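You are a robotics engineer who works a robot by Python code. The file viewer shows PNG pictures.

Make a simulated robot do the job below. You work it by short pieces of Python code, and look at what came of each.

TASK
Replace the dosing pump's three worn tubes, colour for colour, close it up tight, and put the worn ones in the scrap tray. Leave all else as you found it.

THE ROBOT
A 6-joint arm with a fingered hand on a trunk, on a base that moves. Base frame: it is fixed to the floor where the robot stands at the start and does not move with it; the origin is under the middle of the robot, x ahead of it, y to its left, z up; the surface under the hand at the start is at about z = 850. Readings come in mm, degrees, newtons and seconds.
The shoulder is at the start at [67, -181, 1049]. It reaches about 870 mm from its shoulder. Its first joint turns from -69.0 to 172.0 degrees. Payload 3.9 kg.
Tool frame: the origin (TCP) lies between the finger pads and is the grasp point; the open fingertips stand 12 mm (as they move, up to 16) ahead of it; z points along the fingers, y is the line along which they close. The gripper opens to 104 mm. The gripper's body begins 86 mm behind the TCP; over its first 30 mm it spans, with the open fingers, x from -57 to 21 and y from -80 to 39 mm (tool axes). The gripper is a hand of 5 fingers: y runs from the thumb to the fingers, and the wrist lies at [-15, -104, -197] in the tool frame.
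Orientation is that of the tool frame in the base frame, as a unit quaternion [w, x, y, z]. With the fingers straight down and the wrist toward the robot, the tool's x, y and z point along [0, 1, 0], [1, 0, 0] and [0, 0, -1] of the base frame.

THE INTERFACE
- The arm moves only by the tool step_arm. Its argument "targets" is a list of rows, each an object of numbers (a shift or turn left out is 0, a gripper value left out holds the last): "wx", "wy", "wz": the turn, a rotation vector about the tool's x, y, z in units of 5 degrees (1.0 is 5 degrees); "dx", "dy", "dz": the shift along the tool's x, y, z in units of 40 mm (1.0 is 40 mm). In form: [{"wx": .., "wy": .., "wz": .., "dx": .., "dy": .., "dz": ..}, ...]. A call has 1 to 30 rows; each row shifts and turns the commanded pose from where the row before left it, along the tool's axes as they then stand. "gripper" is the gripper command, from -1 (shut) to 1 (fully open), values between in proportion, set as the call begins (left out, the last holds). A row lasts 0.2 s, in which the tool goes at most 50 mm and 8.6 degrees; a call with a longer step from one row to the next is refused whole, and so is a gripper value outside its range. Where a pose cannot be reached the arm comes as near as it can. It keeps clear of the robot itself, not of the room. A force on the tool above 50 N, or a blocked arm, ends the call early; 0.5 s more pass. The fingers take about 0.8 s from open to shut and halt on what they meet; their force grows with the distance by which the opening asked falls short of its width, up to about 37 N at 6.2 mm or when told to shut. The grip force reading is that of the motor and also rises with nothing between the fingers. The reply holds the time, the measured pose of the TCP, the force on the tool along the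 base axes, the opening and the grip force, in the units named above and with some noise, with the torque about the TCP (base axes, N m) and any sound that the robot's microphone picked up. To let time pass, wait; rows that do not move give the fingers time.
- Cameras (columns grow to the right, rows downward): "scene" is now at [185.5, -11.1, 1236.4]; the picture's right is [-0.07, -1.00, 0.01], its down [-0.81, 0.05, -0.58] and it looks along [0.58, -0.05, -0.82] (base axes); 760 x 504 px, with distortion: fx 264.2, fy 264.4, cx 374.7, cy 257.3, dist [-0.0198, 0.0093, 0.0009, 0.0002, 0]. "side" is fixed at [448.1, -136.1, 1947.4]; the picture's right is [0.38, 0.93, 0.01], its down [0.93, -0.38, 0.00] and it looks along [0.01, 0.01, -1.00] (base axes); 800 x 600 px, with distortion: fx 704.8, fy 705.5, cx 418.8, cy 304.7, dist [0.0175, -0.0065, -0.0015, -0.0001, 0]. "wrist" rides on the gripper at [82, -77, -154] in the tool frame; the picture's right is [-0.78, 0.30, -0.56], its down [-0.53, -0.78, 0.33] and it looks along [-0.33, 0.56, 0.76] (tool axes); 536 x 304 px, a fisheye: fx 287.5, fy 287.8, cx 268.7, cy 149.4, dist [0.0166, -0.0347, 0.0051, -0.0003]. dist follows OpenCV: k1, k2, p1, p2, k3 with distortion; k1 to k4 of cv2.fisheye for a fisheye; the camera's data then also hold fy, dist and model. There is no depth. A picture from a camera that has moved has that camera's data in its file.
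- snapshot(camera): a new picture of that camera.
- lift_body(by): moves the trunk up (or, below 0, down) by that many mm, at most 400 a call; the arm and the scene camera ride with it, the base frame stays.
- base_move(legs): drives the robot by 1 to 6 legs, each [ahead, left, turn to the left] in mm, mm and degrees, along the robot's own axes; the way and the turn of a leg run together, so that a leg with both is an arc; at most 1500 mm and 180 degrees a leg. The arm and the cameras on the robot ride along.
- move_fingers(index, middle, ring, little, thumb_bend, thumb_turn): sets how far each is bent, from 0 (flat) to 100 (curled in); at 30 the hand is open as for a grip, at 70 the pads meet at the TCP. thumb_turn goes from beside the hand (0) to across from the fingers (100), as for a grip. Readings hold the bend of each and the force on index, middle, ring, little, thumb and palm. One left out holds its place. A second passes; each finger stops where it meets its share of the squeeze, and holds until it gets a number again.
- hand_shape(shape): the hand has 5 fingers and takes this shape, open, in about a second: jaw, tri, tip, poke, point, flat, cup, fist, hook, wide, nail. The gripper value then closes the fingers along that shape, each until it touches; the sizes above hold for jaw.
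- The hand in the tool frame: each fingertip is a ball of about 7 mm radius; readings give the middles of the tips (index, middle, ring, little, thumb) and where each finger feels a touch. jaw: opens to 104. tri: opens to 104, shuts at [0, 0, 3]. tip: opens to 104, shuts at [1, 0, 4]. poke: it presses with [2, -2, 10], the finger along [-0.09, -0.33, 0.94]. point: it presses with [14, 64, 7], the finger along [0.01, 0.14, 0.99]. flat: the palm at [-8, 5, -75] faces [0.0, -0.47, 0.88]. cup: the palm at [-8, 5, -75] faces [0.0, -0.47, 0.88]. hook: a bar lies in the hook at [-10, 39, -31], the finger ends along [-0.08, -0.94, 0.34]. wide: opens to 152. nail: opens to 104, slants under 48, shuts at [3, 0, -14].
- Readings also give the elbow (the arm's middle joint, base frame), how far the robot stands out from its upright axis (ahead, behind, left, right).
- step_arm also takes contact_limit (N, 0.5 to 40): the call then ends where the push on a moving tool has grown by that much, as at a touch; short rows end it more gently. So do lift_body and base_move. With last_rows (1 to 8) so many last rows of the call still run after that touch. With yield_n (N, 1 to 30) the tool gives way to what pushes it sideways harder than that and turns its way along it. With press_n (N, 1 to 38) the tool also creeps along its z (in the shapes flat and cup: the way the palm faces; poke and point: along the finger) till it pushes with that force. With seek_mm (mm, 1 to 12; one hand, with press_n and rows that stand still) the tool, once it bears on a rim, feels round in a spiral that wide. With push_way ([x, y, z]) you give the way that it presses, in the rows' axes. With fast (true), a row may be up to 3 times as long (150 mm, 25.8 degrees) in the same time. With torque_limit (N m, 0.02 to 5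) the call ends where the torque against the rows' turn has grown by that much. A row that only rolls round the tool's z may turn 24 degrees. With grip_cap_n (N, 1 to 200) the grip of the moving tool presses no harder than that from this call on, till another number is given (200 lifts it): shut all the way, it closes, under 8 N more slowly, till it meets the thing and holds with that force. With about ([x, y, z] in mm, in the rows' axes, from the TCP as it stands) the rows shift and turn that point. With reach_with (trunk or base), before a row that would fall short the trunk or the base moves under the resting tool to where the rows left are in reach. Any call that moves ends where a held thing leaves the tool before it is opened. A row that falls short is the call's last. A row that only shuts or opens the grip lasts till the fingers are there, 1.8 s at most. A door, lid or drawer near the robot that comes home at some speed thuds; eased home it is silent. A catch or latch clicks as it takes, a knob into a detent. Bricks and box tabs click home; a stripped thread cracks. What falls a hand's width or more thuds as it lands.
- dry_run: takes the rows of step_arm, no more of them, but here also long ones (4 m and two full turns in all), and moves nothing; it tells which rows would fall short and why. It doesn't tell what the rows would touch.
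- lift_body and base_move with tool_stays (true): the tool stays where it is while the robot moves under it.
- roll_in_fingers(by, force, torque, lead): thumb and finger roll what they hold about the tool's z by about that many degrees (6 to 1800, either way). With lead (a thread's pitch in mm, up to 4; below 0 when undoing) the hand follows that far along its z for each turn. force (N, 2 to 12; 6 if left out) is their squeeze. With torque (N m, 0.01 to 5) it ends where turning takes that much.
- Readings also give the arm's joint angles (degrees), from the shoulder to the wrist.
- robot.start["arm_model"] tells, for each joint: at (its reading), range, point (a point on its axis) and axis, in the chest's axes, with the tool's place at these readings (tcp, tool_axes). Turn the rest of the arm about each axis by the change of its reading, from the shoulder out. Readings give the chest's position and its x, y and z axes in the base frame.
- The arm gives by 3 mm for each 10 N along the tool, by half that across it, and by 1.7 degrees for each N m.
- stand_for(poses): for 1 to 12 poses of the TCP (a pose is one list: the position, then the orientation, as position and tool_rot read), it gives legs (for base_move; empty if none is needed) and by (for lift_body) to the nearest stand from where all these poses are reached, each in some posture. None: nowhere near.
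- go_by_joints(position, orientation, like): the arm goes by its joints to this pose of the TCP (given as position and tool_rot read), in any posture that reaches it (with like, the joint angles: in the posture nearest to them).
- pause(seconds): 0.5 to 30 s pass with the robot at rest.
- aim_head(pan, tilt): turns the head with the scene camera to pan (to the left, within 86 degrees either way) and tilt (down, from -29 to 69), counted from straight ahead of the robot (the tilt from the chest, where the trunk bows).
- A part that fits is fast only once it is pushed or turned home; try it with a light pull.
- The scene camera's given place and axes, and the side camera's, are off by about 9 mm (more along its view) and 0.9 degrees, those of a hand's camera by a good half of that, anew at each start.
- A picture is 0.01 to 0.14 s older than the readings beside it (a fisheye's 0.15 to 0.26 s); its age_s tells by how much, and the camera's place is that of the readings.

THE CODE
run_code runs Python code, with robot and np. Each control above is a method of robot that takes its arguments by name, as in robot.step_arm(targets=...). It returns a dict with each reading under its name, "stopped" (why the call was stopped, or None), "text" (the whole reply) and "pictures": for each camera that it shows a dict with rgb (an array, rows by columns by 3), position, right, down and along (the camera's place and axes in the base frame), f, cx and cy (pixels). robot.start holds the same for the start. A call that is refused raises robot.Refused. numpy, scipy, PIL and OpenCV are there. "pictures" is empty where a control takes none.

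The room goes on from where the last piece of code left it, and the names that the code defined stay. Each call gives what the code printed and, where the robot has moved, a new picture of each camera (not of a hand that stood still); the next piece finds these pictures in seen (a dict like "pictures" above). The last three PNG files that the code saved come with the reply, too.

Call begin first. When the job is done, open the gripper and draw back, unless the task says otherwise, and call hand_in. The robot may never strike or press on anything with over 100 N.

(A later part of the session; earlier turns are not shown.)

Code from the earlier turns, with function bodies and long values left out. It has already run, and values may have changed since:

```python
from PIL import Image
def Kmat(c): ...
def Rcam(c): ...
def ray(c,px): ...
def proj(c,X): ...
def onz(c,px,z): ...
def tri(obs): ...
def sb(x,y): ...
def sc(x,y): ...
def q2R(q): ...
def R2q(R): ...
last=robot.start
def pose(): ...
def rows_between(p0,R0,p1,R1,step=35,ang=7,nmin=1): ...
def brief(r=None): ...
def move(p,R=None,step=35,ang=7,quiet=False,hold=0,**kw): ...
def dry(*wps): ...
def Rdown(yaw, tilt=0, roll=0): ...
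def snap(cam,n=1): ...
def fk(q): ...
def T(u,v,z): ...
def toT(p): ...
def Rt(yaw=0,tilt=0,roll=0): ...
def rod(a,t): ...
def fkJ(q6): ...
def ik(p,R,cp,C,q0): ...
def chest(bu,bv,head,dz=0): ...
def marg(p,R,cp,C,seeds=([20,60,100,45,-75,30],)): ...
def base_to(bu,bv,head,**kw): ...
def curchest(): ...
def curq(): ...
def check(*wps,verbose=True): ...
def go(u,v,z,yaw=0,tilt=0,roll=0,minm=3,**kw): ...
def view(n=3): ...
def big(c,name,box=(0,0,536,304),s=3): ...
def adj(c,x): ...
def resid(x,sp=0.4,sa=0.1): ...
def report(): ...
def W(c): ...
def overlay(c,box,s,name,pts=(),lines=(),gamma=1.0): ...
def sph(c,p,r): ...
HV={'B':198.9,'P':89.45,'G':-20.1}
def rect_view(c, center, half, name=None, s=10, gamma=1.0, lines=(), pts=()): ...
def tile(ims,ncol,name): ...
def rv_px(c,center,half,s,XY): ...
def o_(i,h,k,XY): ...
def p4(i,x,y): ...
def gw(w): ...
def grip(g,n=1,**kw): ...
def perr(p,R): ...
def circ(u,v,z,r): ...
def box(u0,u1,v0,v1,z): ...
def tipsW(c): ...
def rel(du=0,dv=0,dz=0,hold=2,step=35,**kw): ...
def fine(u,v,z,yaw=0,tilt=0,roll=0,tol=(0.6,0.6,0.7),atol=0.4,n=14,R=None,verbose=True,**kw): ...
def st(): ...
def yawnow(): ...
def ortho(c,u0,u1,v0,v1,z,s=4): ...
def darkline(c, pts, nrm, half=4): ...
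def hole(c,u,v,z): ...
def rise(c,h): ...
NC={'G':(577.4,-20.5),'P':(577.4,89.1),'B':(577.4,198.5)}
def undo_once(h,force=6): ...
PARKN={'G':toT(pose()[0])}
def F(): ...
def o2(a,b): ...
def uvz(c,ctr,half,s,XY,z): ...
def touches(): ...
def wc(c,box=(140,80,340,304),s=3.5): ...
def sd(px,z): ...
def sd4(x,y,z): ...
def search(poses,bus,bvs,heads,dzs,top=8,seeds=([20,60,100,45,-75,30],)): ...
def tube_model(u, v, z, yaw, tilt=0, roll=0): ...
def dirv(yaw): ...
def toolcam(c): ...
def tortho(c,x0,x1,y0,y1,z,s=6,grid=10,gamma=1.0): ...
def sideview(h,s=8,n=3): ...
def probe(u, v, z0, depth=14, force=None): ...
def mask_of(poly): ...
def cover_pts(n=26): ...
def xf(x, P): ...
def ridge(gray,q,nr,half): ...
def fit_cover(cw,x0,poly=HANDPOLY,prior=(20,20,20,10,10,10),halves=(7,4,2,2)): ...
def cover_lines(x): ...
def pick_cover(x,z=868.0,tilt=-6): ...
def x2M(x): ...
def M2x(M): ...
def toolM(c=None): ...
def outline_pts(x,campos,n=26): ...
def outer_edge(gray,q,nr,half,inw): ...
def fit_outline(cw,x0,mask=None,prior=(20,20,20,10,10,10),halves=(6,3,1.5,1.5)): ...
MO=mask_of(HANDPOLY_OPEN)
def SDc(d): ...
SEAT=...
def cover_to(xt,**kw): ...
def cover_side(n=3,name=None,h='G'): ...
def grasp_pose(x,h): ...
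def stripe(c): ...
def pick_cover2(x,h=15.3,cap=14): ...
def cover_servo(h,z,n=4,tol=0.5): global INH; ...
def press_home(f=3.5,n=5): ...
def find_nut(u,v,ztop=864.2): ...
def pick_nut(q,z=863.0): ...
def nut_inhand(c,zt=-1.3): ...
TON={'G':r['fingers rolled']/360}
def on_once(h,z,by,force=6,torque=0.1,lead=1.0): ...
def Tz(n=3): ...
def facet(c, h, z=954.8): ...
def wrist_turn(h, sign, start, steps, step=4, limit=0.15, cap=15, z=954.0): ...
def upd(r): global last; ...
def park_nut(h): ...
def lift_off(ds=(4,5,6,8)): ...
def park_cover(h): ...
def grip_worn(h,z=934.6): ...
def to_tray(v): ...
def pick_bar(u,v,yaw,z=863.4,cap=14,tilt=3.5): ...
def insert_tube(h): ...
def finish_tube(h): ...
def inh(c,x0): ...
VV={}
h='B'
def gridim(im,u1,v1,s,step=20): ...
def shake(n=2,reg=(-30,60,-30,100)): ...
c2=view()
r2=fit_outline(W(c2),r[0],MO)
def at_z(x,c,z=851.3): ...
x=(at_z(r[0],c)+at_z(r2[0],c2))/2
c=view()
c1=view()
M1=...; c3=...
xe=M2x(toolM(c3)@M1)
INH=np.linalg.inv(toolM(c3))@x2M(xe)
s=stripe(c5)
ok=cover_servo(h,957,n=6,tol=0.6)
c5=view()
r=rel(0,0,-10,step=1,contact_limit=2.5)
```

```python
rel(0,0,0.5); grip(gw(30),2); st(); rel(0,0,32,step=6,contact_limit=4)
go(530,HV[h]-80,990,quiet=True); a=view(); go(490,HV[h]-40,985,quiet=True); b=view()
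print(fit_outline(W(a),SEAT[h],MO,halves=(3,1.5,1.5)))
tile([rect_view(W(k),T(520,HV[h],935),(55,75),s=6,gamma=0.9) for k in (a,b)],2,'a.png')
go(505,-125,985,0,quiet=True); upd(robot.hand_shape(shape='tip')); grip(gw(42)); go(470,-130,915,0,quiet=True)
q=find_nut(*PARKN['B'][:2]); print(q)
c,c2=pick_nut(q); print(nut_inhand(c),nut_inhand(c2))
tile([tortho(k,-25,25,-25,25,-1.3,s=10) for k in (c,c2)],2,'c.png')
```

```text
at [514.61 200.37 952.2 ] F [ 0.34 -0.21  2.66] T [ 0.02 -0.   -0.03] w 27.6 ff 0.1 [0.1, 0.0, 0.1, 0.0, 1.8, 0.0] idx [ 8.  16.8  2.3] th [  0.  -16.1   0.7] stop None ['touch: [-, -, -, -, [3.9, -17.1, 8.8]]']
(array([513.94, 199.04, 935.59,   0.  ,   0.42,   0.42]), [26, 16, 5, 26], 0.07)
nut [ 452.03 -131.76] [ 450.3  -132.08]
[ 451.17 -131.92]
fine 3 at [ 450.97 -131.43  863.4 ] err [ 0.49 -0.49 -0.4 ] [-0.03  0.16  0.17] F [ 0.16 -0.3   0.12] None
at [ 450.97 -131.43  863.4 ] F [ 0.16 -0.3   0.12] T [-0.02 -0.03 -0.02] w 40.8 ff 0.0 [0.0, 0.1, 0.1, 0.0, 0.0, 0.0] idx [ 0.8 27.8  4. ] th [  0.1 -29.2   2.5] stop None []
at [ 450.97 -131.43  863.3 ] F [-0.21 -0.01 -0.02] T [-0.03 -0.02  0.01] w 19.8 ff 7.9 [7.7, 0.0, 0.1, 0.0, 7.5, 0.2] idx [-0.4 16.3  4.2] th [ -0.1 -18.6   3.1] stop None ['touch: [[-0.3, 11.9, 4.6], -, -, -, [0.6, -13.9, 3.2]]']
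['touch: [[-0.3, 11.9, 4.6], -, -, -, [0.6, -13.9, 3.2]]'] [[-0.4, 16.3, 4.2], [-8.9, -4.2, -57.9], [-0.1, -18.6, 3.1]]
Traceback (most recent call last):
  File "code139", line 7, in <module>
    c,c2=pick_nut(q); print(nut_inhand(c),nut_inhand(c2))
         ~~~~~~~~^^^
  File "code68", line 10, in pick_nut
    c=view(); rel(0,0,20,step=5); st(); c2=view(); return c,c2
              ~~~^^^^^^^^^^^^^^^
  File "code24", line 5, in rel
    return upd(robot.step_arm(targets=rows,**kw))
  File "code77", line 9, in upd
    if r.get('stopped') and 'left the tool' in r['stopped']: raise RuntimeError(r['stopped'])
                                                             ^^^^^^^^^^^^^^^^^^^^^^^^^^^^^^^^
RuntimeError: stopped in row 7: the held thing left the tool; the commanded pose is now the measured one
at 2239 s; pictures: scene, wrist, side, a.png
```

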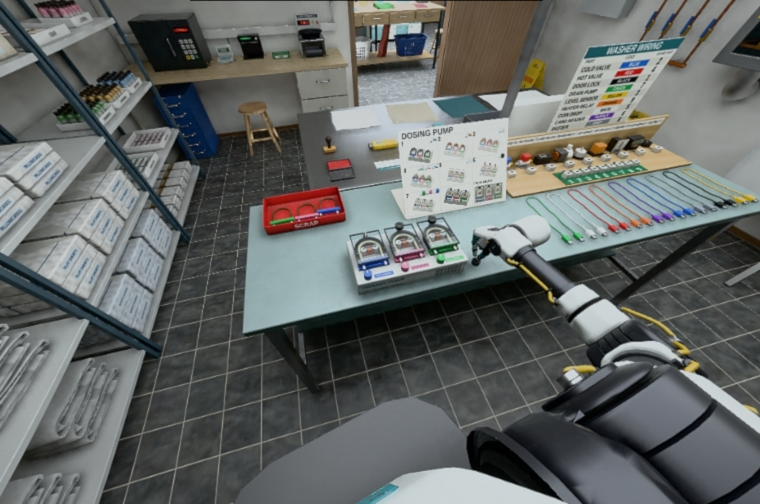

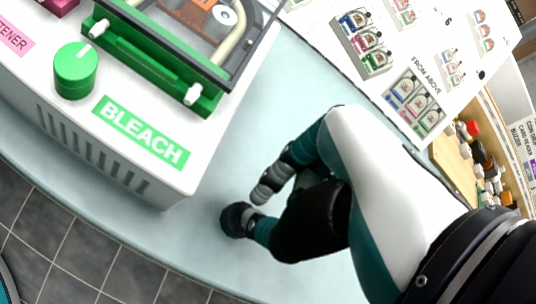

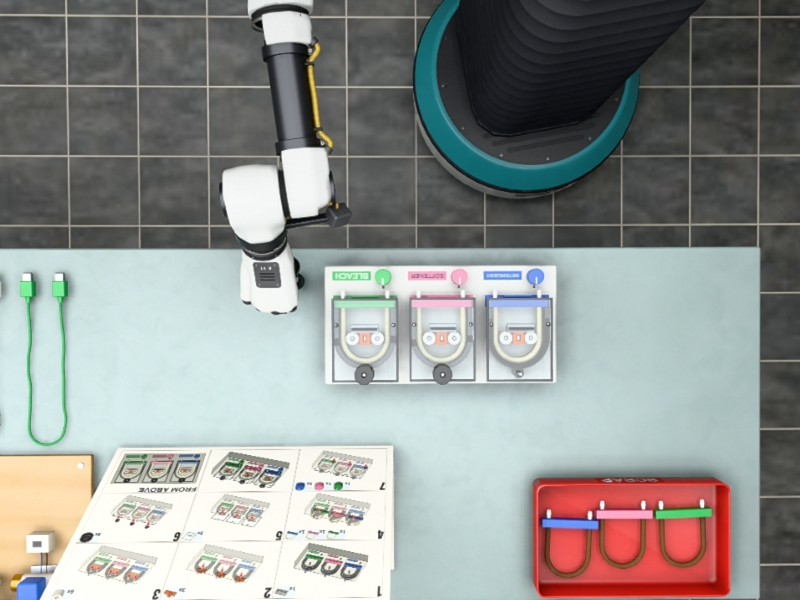

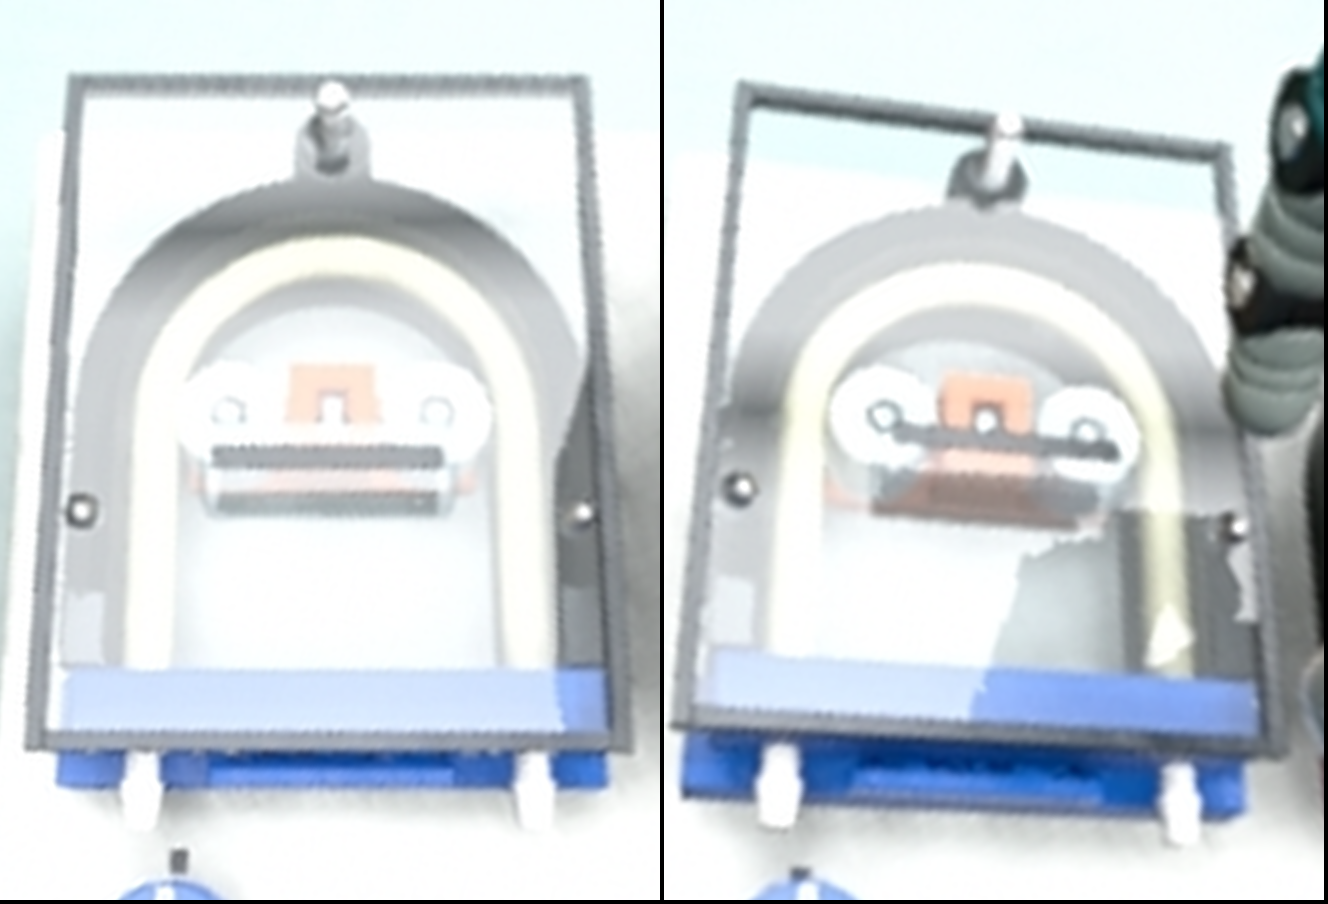

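```python
st(); print(last['text'])
rel(0,0,14,step=7); grip(gw(42)); go(468,-155,905,0,quiet=True); a=view(); go(452,-150,890,0,quiet=True); b=view()
tile([rect_view(W(k),T(448,-128,857),(30,30),s=10,gamma=0.6) for k in (a,b)]+[gridim(ortho(W(k),420,480,-160,-100,864.2,10),480,-100,10,10) for k in (a,b)],2,'a.png')
```

```text
at [ 452.5  -131.46  882.3 ] F [ 0.16 -0.6   0.36] T [ 0.01 -0.05  0.  ] w 3.9 ff 0.1 [0.0, 0.0, 0.0, 0.0, 0.1, 0.1] idx [1.1 9.1 3.6] th [  0.1 -10.2   3.4] stop stopped in row 7: the held thing left the tool; the commanded pose is now the measured one []
time: 2238.7
position: [370.3, -291.4, 882.3]
tool_rot: [0.001, 0.83, 0.558, 0.001]
force: [1.4, 0.0, 0.5]
mean force: [-0.08, -0.62, 0.36]
torque: [-0.01, -0.05, 0.0]
gripper_width: 3.9
finger_force: 0.1
shape: tip
bend: [68.0, 93.0, 95.0, 96.0, 68.0, 100.0]
finger forces: [0.0, 0.0, 0.0, 0.0, 0.1, 0.1]
fingertips: [[1.1, 9.1, 3.6], [-9.5, -4.5, -46.8], [-24.4, -6.7, -55.6], [-35.8, -7.4, -62.4], [0.1, -10.2, 3.4]]
joint angles: [-2.5, 52.4, 0.0, 85.3, 46.8, -47.6, 9.2]
elbow: [0.1, -98.2, 1122.1]
joints allow a turn about the tool's z of: [130.0, -60.0]
trunk travel left (down, up): [-429.0, 28.0]
robot x, y, heading: [60.8, 344.5, -11.6]
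stands out: [473.0, 318.0, 285.0, 623.0]
chest position: [29.7, 342.1, 1325.6]
chest axes: [[0.9793, -0.2023, -0.0029], [0.2023, 0.9793, 0.0041], [0.002, -0.0046, 1.0]]
head pan, tilt: [-25.0, 49.9]
stopped in row 7: the held thing left the tool; the commanded pose is now the measured one
at 2244 s; pictures: scene, wrist, side, a.png
```

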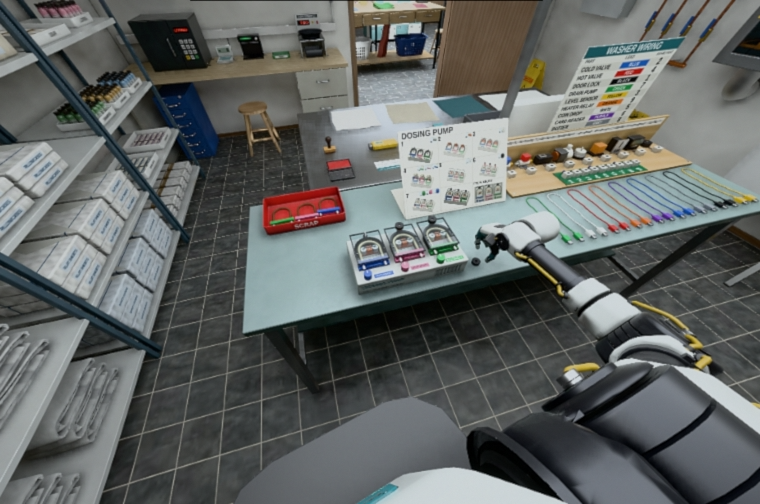

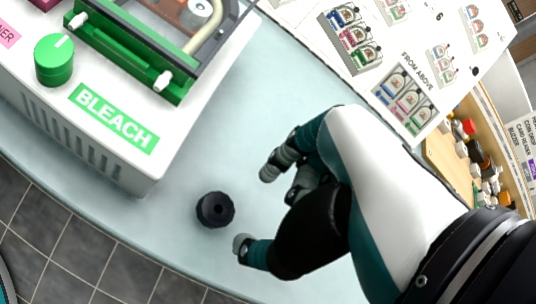

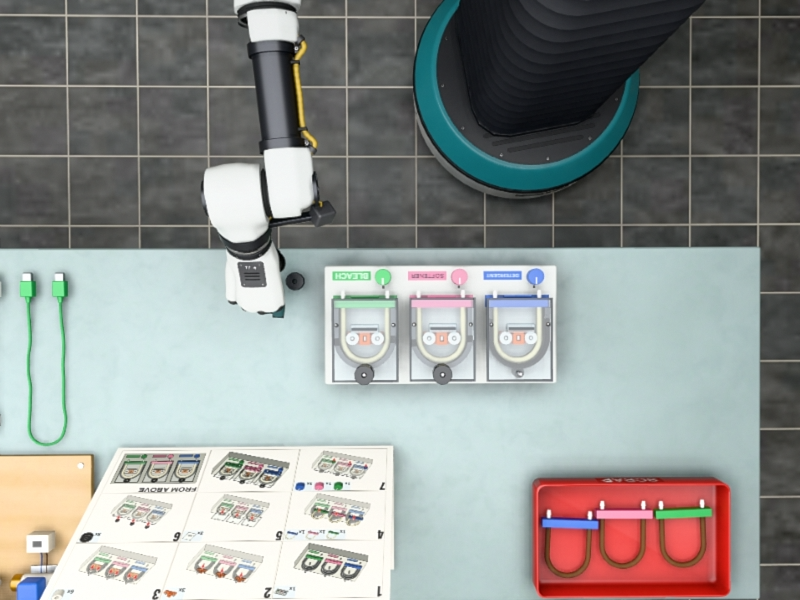

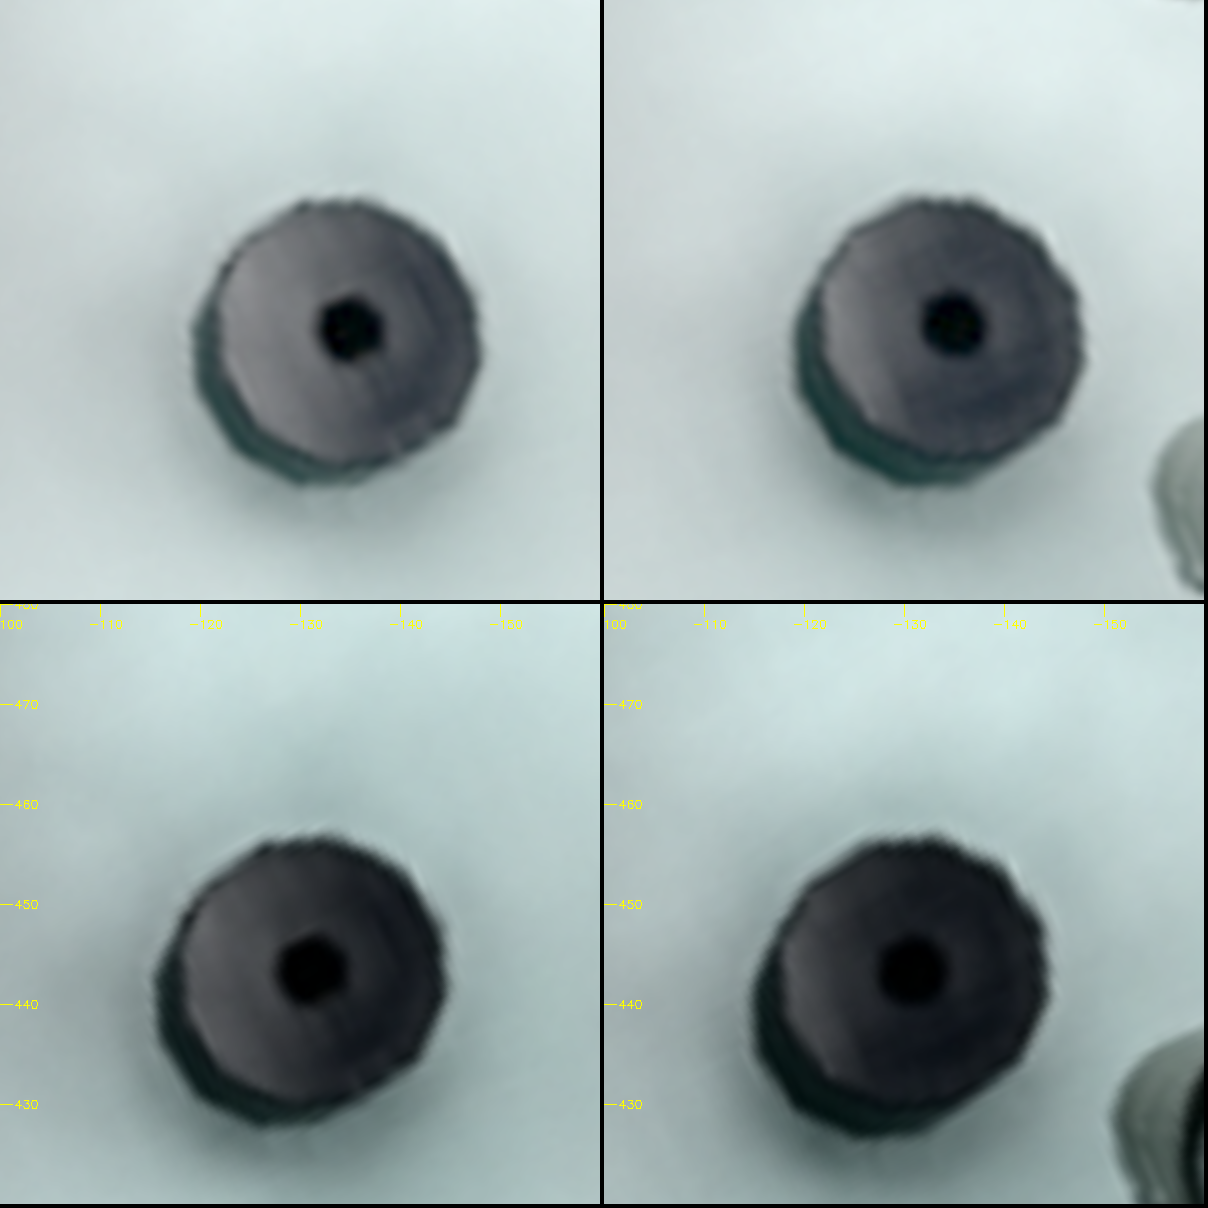

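```python
q=(np.array(hole(W(a),443.4,-131,864.2))+np.array(hole(W(b),443.4,-131,864.2)))/2; print(q)
fine(q[0]+0.6,q[1],876,tol=(1,1,1.5),n=5,verbose=False)
fine(q[0]+0.6,q[1],862.4,contact_limit=2.5,tol=(0.7,0.4,0.5),n=12); st()
c0=view(); print('before',nut_inhand(c0,-1.9))
grip(-1,6,grip_cap_n=5); grip(-1,3,grip_cap_n=8); st(); c=view(); print('held',nut_inhand(c,-1.9))
rel(0,0,5,step=2); st(); c1=view(); print('up',nut_inhand(c1,-1.9))
upd(robot.pause(seconds=3)); c2=view(); st(); print('later',nut_inhand(c2,-1.9))
tile([tortho(k,-25,25,-25,25,-1.9,s=9,gamma=0.7) for k in (c0,c,c1,c2)],4,'b.png')
```

```text
[ 443.24 -131.15]
t 2246.8 p [363.2, -287.5, 862.5] F [0.3, 0.5, -0.2] T [-0.03, 0.01, -0.05] w 43.3 ff 0.1 [0.0, 0.0, 0.0, 0.0, 0.0, 0.0] stop: stopped in row 3: the force on the tool changed by as much as was asked; the commanded pose now lies on the row's line, as far along as the tool got
fine 0 at [ 444.45 -130.51  862.5 ] err [-0.62 -0.64 -0.1 ] [ 0.35 -0.51 -0.24] F [-0.47 -0.11  2.33] stopped in row 3: the force on the tool changed by as much as was asked; the commanded pose now lies on the row's line, as far along as the tool got
at [ 444.45 -130.51  862.5 ] F [-0.47 -0.11  2.33] T [-0.03 -0.   -0.05] w 43.3 ff 0.1 [0.0, 0.0, 0.0, 0.0, 0.0, 0.0] idx [ 0.7 27.8  3.7] th [  0.7 -29.2   2.8] stop stopped in row 3: the force on the tool changed by as much as was asked; the commanded pose now lies on the row's line, as far along as the tool got []
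before [-0.46 -1.3 ]
at [ 444.47 -130.29  862.7 ] F [-0.01  0.1   0.17] T [ 0.01 -0.02 -0.02] w 23.0 ff 8.0 [7.4, 0.0, 0.0, 0.1, 7.4, 0.0] idx [ 0.5 16.7  4.7] th [ -0.5 -19.3   3. ] stop None ['touch: [[-0.4, 12.4, 4.2], -, -, -, [-0.1, -12.7, 3.4]]']
held [-0.37 -0.91]
at [ 446.29 -130.52  868.9 ] F [ 0.24 -0.23  0.22] T [-0.02  0.02  0.  ] w 22.7 ff 7.7 [7.4, 0.0, 0.0, 0.0, 7.3, 0.0] idx [ 0.5 16.7  4.7] th [ -0.5 -19.3   3. ] stop None ['touch: [[-0.2, 13.4, 4.4], -, -, -, [-0.6, -12.7, 3.0]]']
up [-0.32 -0.89]
at [ 446.33 -130.61  868.8 ] F [ 0.05  0.39 -0.22] T [ 0.01  0.01 -0.01] w 22.7 ff 7.9 [7.3, 0.1, 0.0, 0.0, 7.3, 0.0] idx [ 0.5 16.7  4.7] th [ -0.5 -19.3   3. ] stop None ['touch: [[-0.3, 12.8, 3.7], -, -, -, [0.0, -12.6, 2.7]]']
later [-0.32 -0.91]
at 2256 s; pictures: scene, wrist, side, b.png
```

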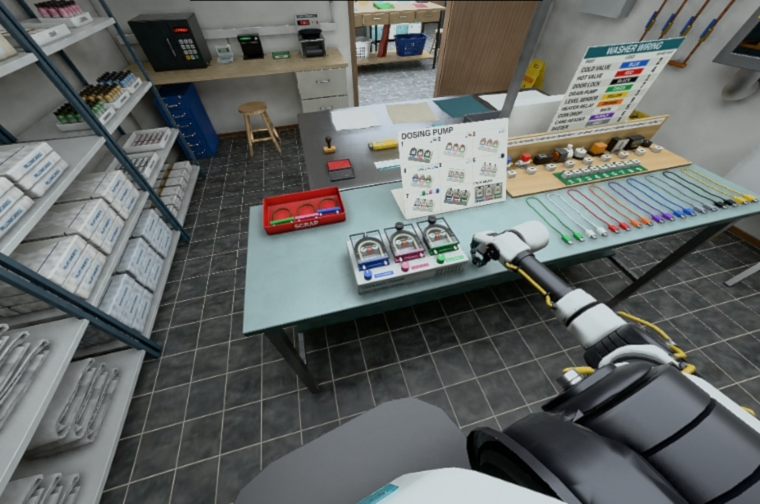

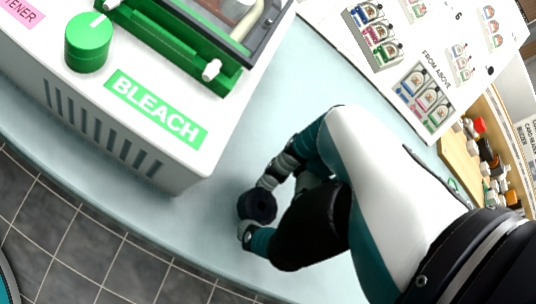

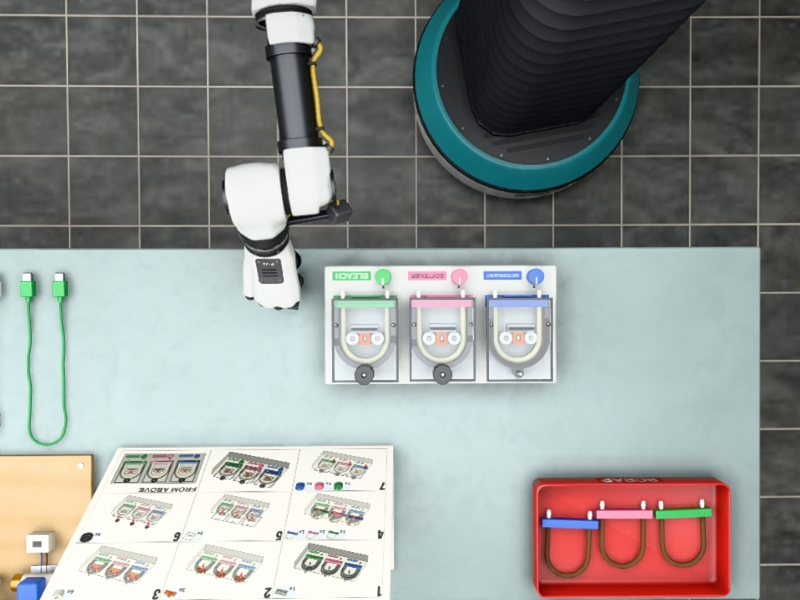

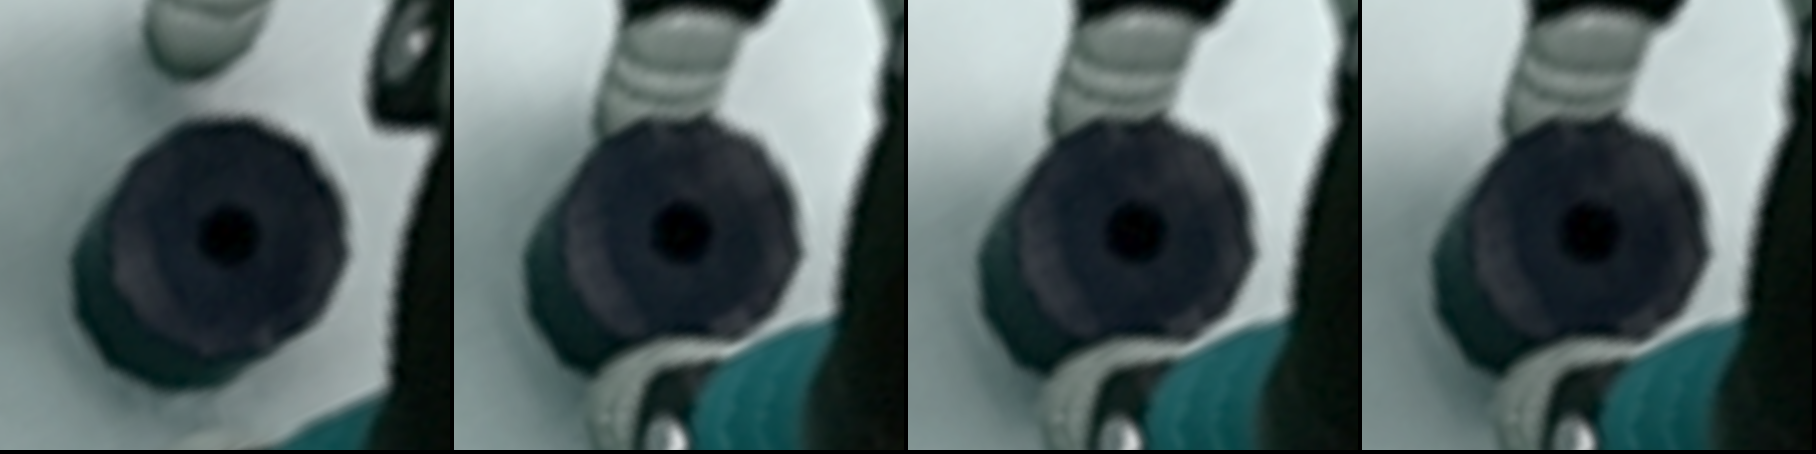

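```python
for k in range(2):
    rel(0,0,8,step=5); rel(8,0,0,step=8); rel(-6,0,-8,step=8); c=view(); print(nut_inhand(c,-1.9), last['gripper_width'])
e=nut_inhand(c,-1.9); assert np.abs(e-[-0.3,-0.9]).max()<1.2
go(470,-130,915,0,quiet=True,step=12); go(505,-125,990,0,quiet=True,step=15); c=view(); print(nut_inhand(c,-1.9))
go(530,60,990,0,quiet=True,step=20); go(570,190,990,0,quiet=True,step=20)
c=view(); e=nut_inhand(c,-1.9); print(e)
tu,tv=NC[h][0]-e[1],NC[h][1]-e[0]
fine(tu,tv,980,tol=(1,1,1.5),n=4,verbose=False)
fine(tu,tv,968.3,tol=(0.5,0.5,0.8),contact_limit=3); st()
r=rel(0,0,-14,step=1,contact_limit=2.5); st()
c=view(); print(nut_inhand(c,-1.9)); tile([tortho(c,-30,30,-30,30,-1.9,s=10)],1,'a.png')
```

```text
[-0.35 -0.9 ] 22.7
[-0.35 -0.89] 22.7
[-0.65 -0.88]
[-0.33 -0.88]
fine 2 at [578.38 199.49 967.9 ] err [ 0.1  -0.26  0.4 ] [-0.25  0.03 -0.14] F [-0.05 -0.03 -0.01] None
at [578.38 199.49 967.9 ] F [-0.05 -0.03 -0.01] T [ 0.    0.   -0.02] w 23.5 ff 8.0 [6.8, 0.0, 0.1, 0.1, 6.8, 0.0] idx [ 0.5 16.7  4.7] th [ -0.4 -19.5   2.3] stop None ['touch: [[-0.3, 13.0, 4.0], -, -, -, [0.6, -12.6, 3.8]]']
at [579.11 199.03 956.1 ] F [-0.86  2.13  1.9 ] T [-0.03  0.05 -0.03] w 21.9 ff 8.3 [7.0, 0.0, 0.0, 0.0, 7.7, 0.0] idx [ 0.5 16.7  4.7] th [  1.  -19.3   3.1] stop stopped in row 14: the force on the tool changed by as much as was asked; the commanded pose now lies on the row's line, as far along as the tool got ['touch: [[0.2, 13.4, 3.7], -, -, -, [-0.5, -13.1, 2.8]]']
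[-0.04 -0.66]
at 2279 s; pictures: scene, wrist, side, a.png
```

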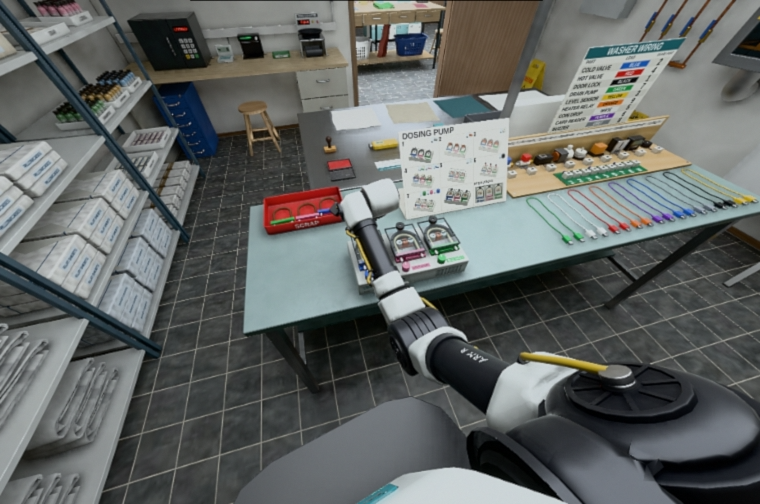

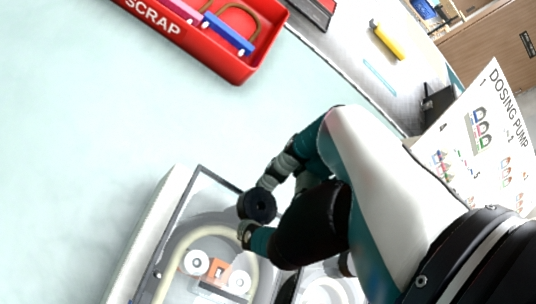

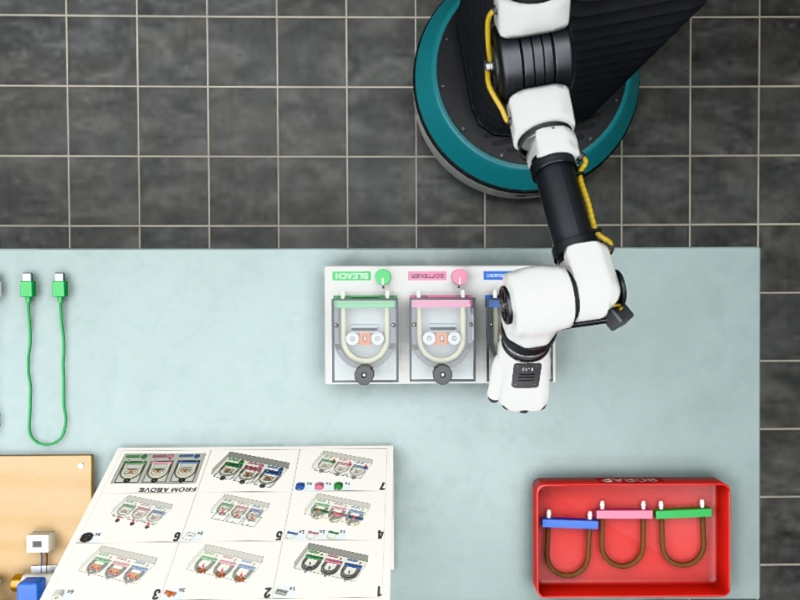

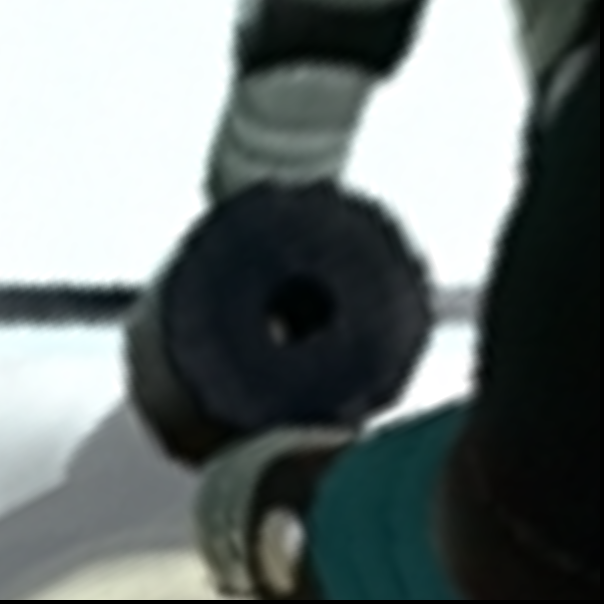

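```python
rel(-0.2,0.6,0.3,hold=3); st()
press_home(1.5,3)
r=upd(robot.roll_in_fingers(by=720,force=6,lead=1.0,torque=0.1)); TON[h]=r['fingers rolled']/360
print(h,'turns on',round(TON[h],2),r['text'].split('head pan')[1][20:].replace('\n','; ')); st(); print('yaw',yawnow())
c=view(); print('rise',rise(c,h))
if not r['stopped']:
    r,c2=on_once(h,956,900)
    tile([tortho(k,-30,30,-30,30,-2.3,s=10) for k in (c,c2)],2,'b.png')
```

```text
at [578.83 199.46 956.3 ] F [ 1.08 -0.02  0.1 ] T [0.01 0.01 0.01] w 21.9 ff 7.7 [7.9, 0.0, 0.1, 0.1, 7.0, 0.0] idx [-0.1 17.8  4.3] th [  0.3 -17.6   3.2] stop None ['touch: [[-0.2, 13.4, 4.3], -, -, -, [0.2, -13.0, 3.1]]']
at [577.49 200.64 956.9 ] F [-0.07 -1.22  2.68] T [-0.02  0.03 -0.05] w 22.2 ff 8.1 [7.7, 0.0, 0.0, 0.0, 7.7, 0.1] idx [-0.1 17.8  4.3] th [  0.3 -17.6   3.2] stop None ['touch: [[0.8, 12.9, 4.9], -, -, -, [0.0, -12.8, 2.6]]']
B turns on 2.01 ]; fingers rolled: 723.0; strokes: 19
at [577.9 200.7 953.5] F [-0.35 -0.47 -0.2 ] T [0.02 0.01 0.  ] w 28.3 ff 0.1 [0.1, 0.1, 0.1, 0.0, 0.0, 0.0] idx [ 6.2 22.   4.6] th [ -6.1 -21.1   3.2] stop None ['fingers rolled: 723.0']
yaw 0.23805105527720458
rise (3.54, array([ 1.13, -2.3 ]))
B turns on 3.21 ]; fingers rolled: 432.0; strokes: 13; stopped: the twist at the wrist rose to the torque asked for
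at [578.64 201.   951.9 ] F [0.52 0.08 0.5 ] T [ 0.01  0.03 -0.04] w 35.6 ff 0.0 [0.0, 0.1, 0.1, 0.0, 0.0, 0.0] idx [-0.7 24.4  3.4] th [  0.5 -26.6   2.8] stop the twist at the wrist rose to the torque asked for ['fingers rolled: 432.0']
yaw -30.29270628121364
rise (2.92, array([ 0.02, -2.01]))
at 2366 s; pictures: scene, wrist, side, b.png
```

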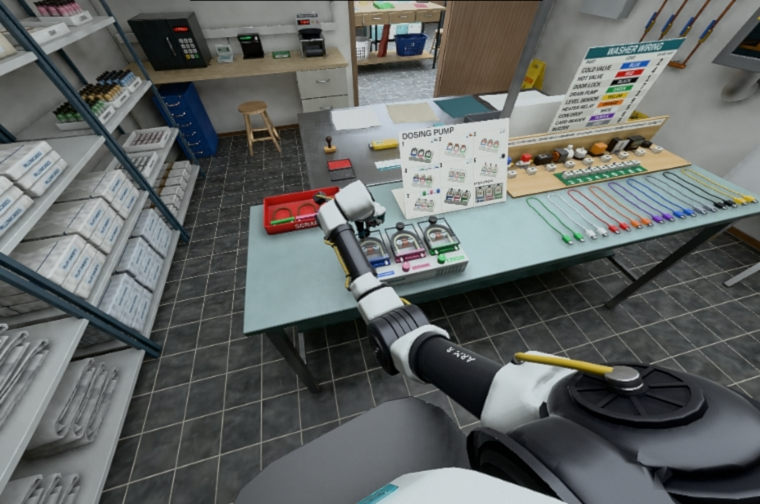

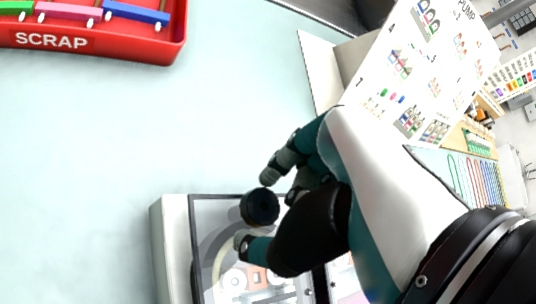

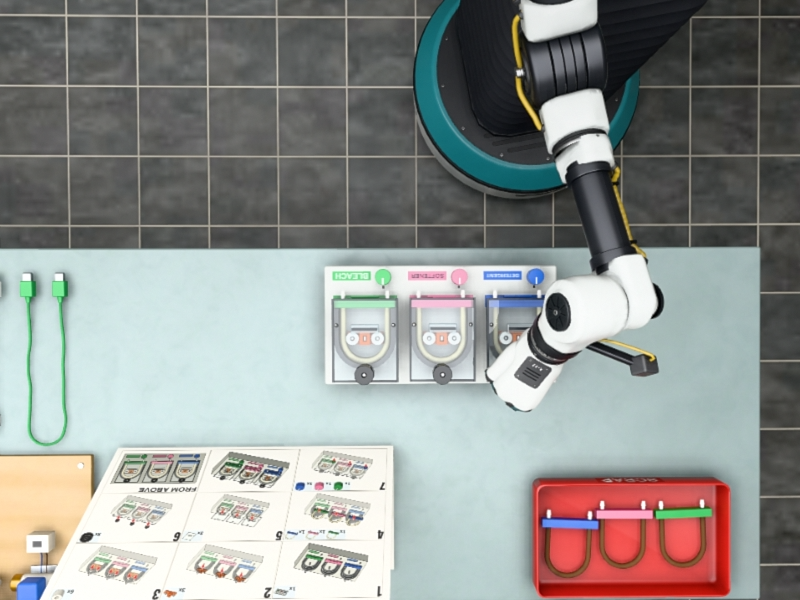

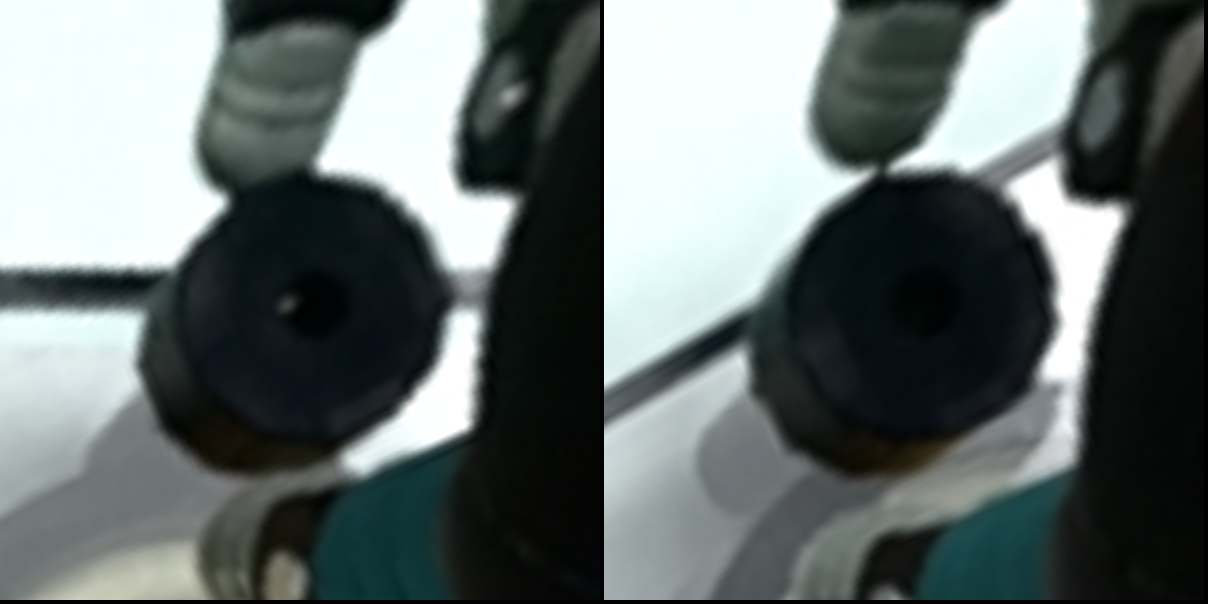

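```python
out=wrist_turn(h,1,25,14,limit=0.14)
grip(gw(40),2); rel(0,0,30,step=10)
k='B'
go(520,HV[k]-30,985,quiet=True); fine(520,HV[k]-30,968,tol=(1,1,1),n=4,verbose=False); a=view(5)
go(545,HV[k]-10,985,quiet=True)
tile([rect_view(W(c),T(577.6,HV[k],948),(24,24),s=14,gamma=0.6) for c in (VV['B'][0],a)],2,'a.png')
```

```text
at [578.62 200.24 953.4 ] F [ 0.86 -0.34 -0.03] T [ 0.01 -0.01 -0.03] w 19.8 ff 14.6 [13.9, 0.1, 0.1, 0.1, 13.0, 0.0] idx [ 1.1 16.2  4.6] th [ -0.1 -19.1   2.9] stop None ['touch: [[1.0, 12.9, 4.4], -, -, -, [1.4, -14.4, 3.1]]']
start -0.04 [(3.6, 0.067), (7.5, 0.143)]
at [578.51 201.05 952.9 ] F [ 0.79  0.1  -0.21] T [ 0.02 -0.06  0.16] w 18.8 ff 14.6 [14.9, 0.0, 0.0, 0.0, 14.1, 0.0] idx [-0.1 16.3  4.1] th [ -0.7 -19.1   3.2] stop None ['touch: [[0.2, 12.1, 4.3], -, -, -, [0.2, -14.7, 3.1]]']
at 2387 s; pictures: scene, wrist, side, a.png
```

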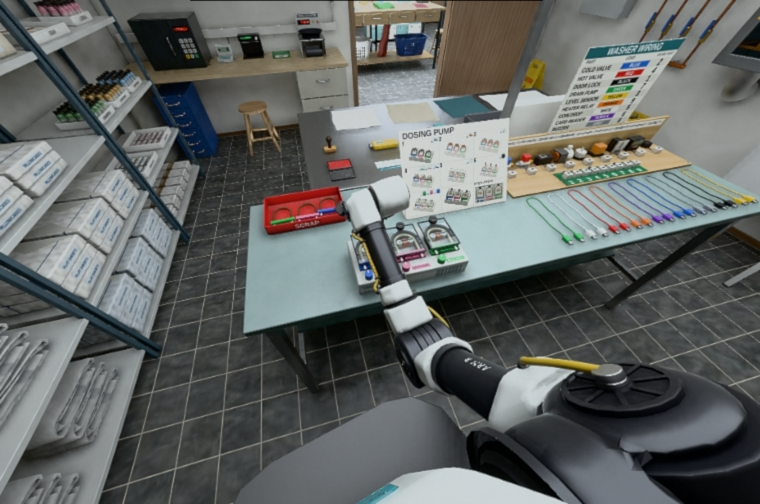

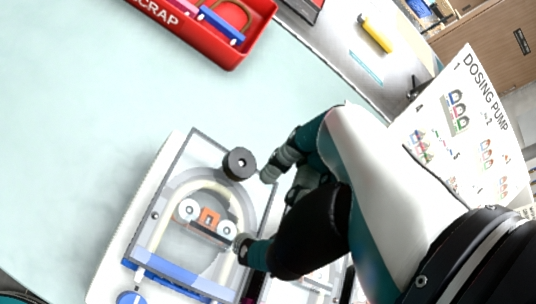

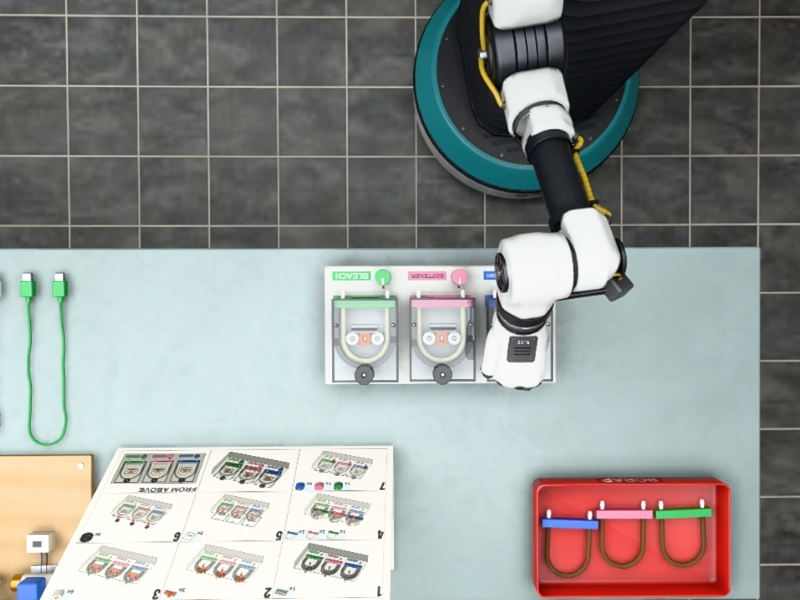

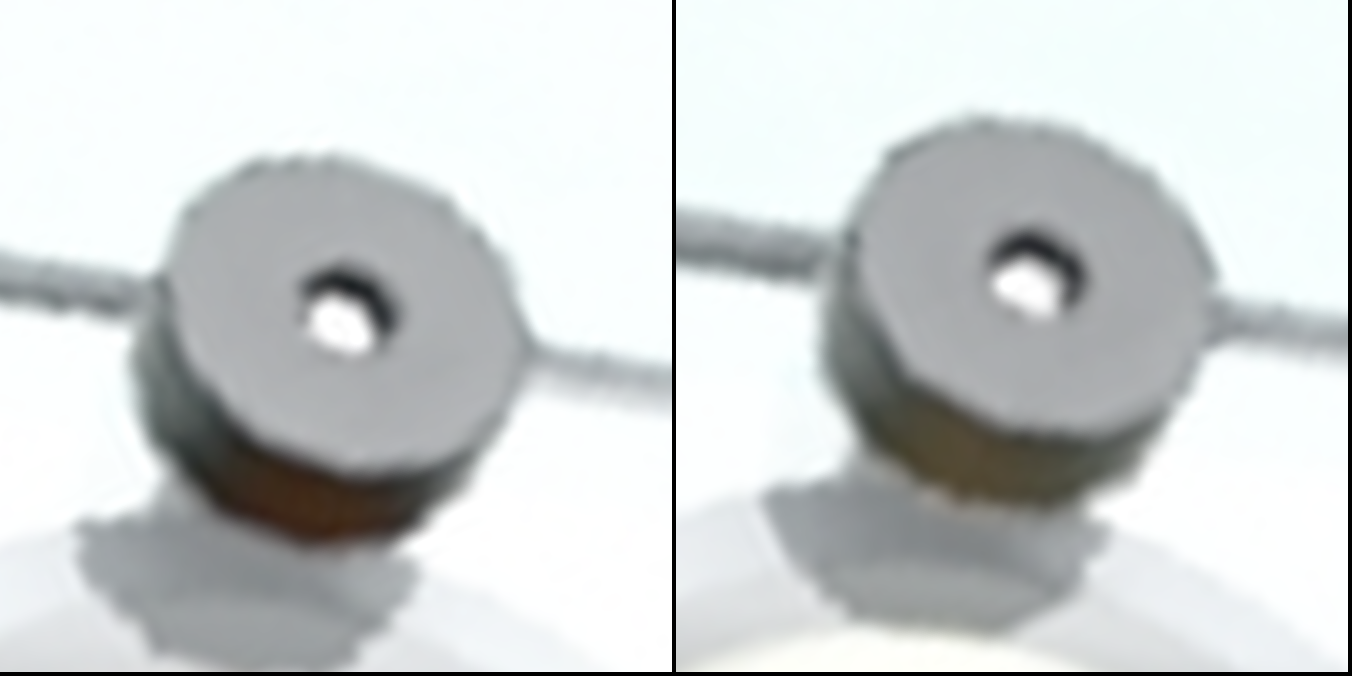

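```python
go(540,HV['B'],1040,0,quiet=True); upd(robot.hand_shape(shape='jaw')); grip(1,3,grip_cap_n=200)
go(500,-20,1050,0,quiet=True); ov=view()
go(640,400,1080,20,quiet=True); st()
d=snap('side',3); s0=robot.start['pictures']['side']['rgb']
tile([np.asarray(s0),d['rgb']],2,'a.png')
crop=lambda im:np.array(Image.fromarray(np.asarray(im)).crop((315,255,570,395)).resize((1275,700),Image.LANCZOS))
tile([crop(s0),crop(d['rgb'])],1,'c.png')
for k in 'GPB': print(k,fit_outline(SDc(d),SEAT[k],prior=(3,3,.05,2,.05,.05),halves=(2.5,1.5,1)))
```

```text
at [ 634.72  400.43 1081.5 ] F [ 0.5  -0.44  0.  ] T [ 0.01  0.02 -0.01] w 96.0 ff 0.0 [0.0, 0.1, 0.0, 0.0, 0.0, 0.1] idx [ 6.  59.7  2.6] th [  0.  -59.4   2.1] stop None []
G (array([512.86, -18.99, 937.51,   0.03,  -0.01,   0.  ]), [18, 26, 19, 23], 0.08)
P (array([512.55,  90.48, 937.49,  -0.32,   0.01,  -0.  ]), [14, 15, 21, 22], 0.08)
B (array([513.06, 199.64, 937.5 ,  -0.02,  -0.  ,   0.  ]), [26, 25, 17, 22], 0.08)
at 2397 s; pictures: scene, wrist, side, a.png, c.png
```

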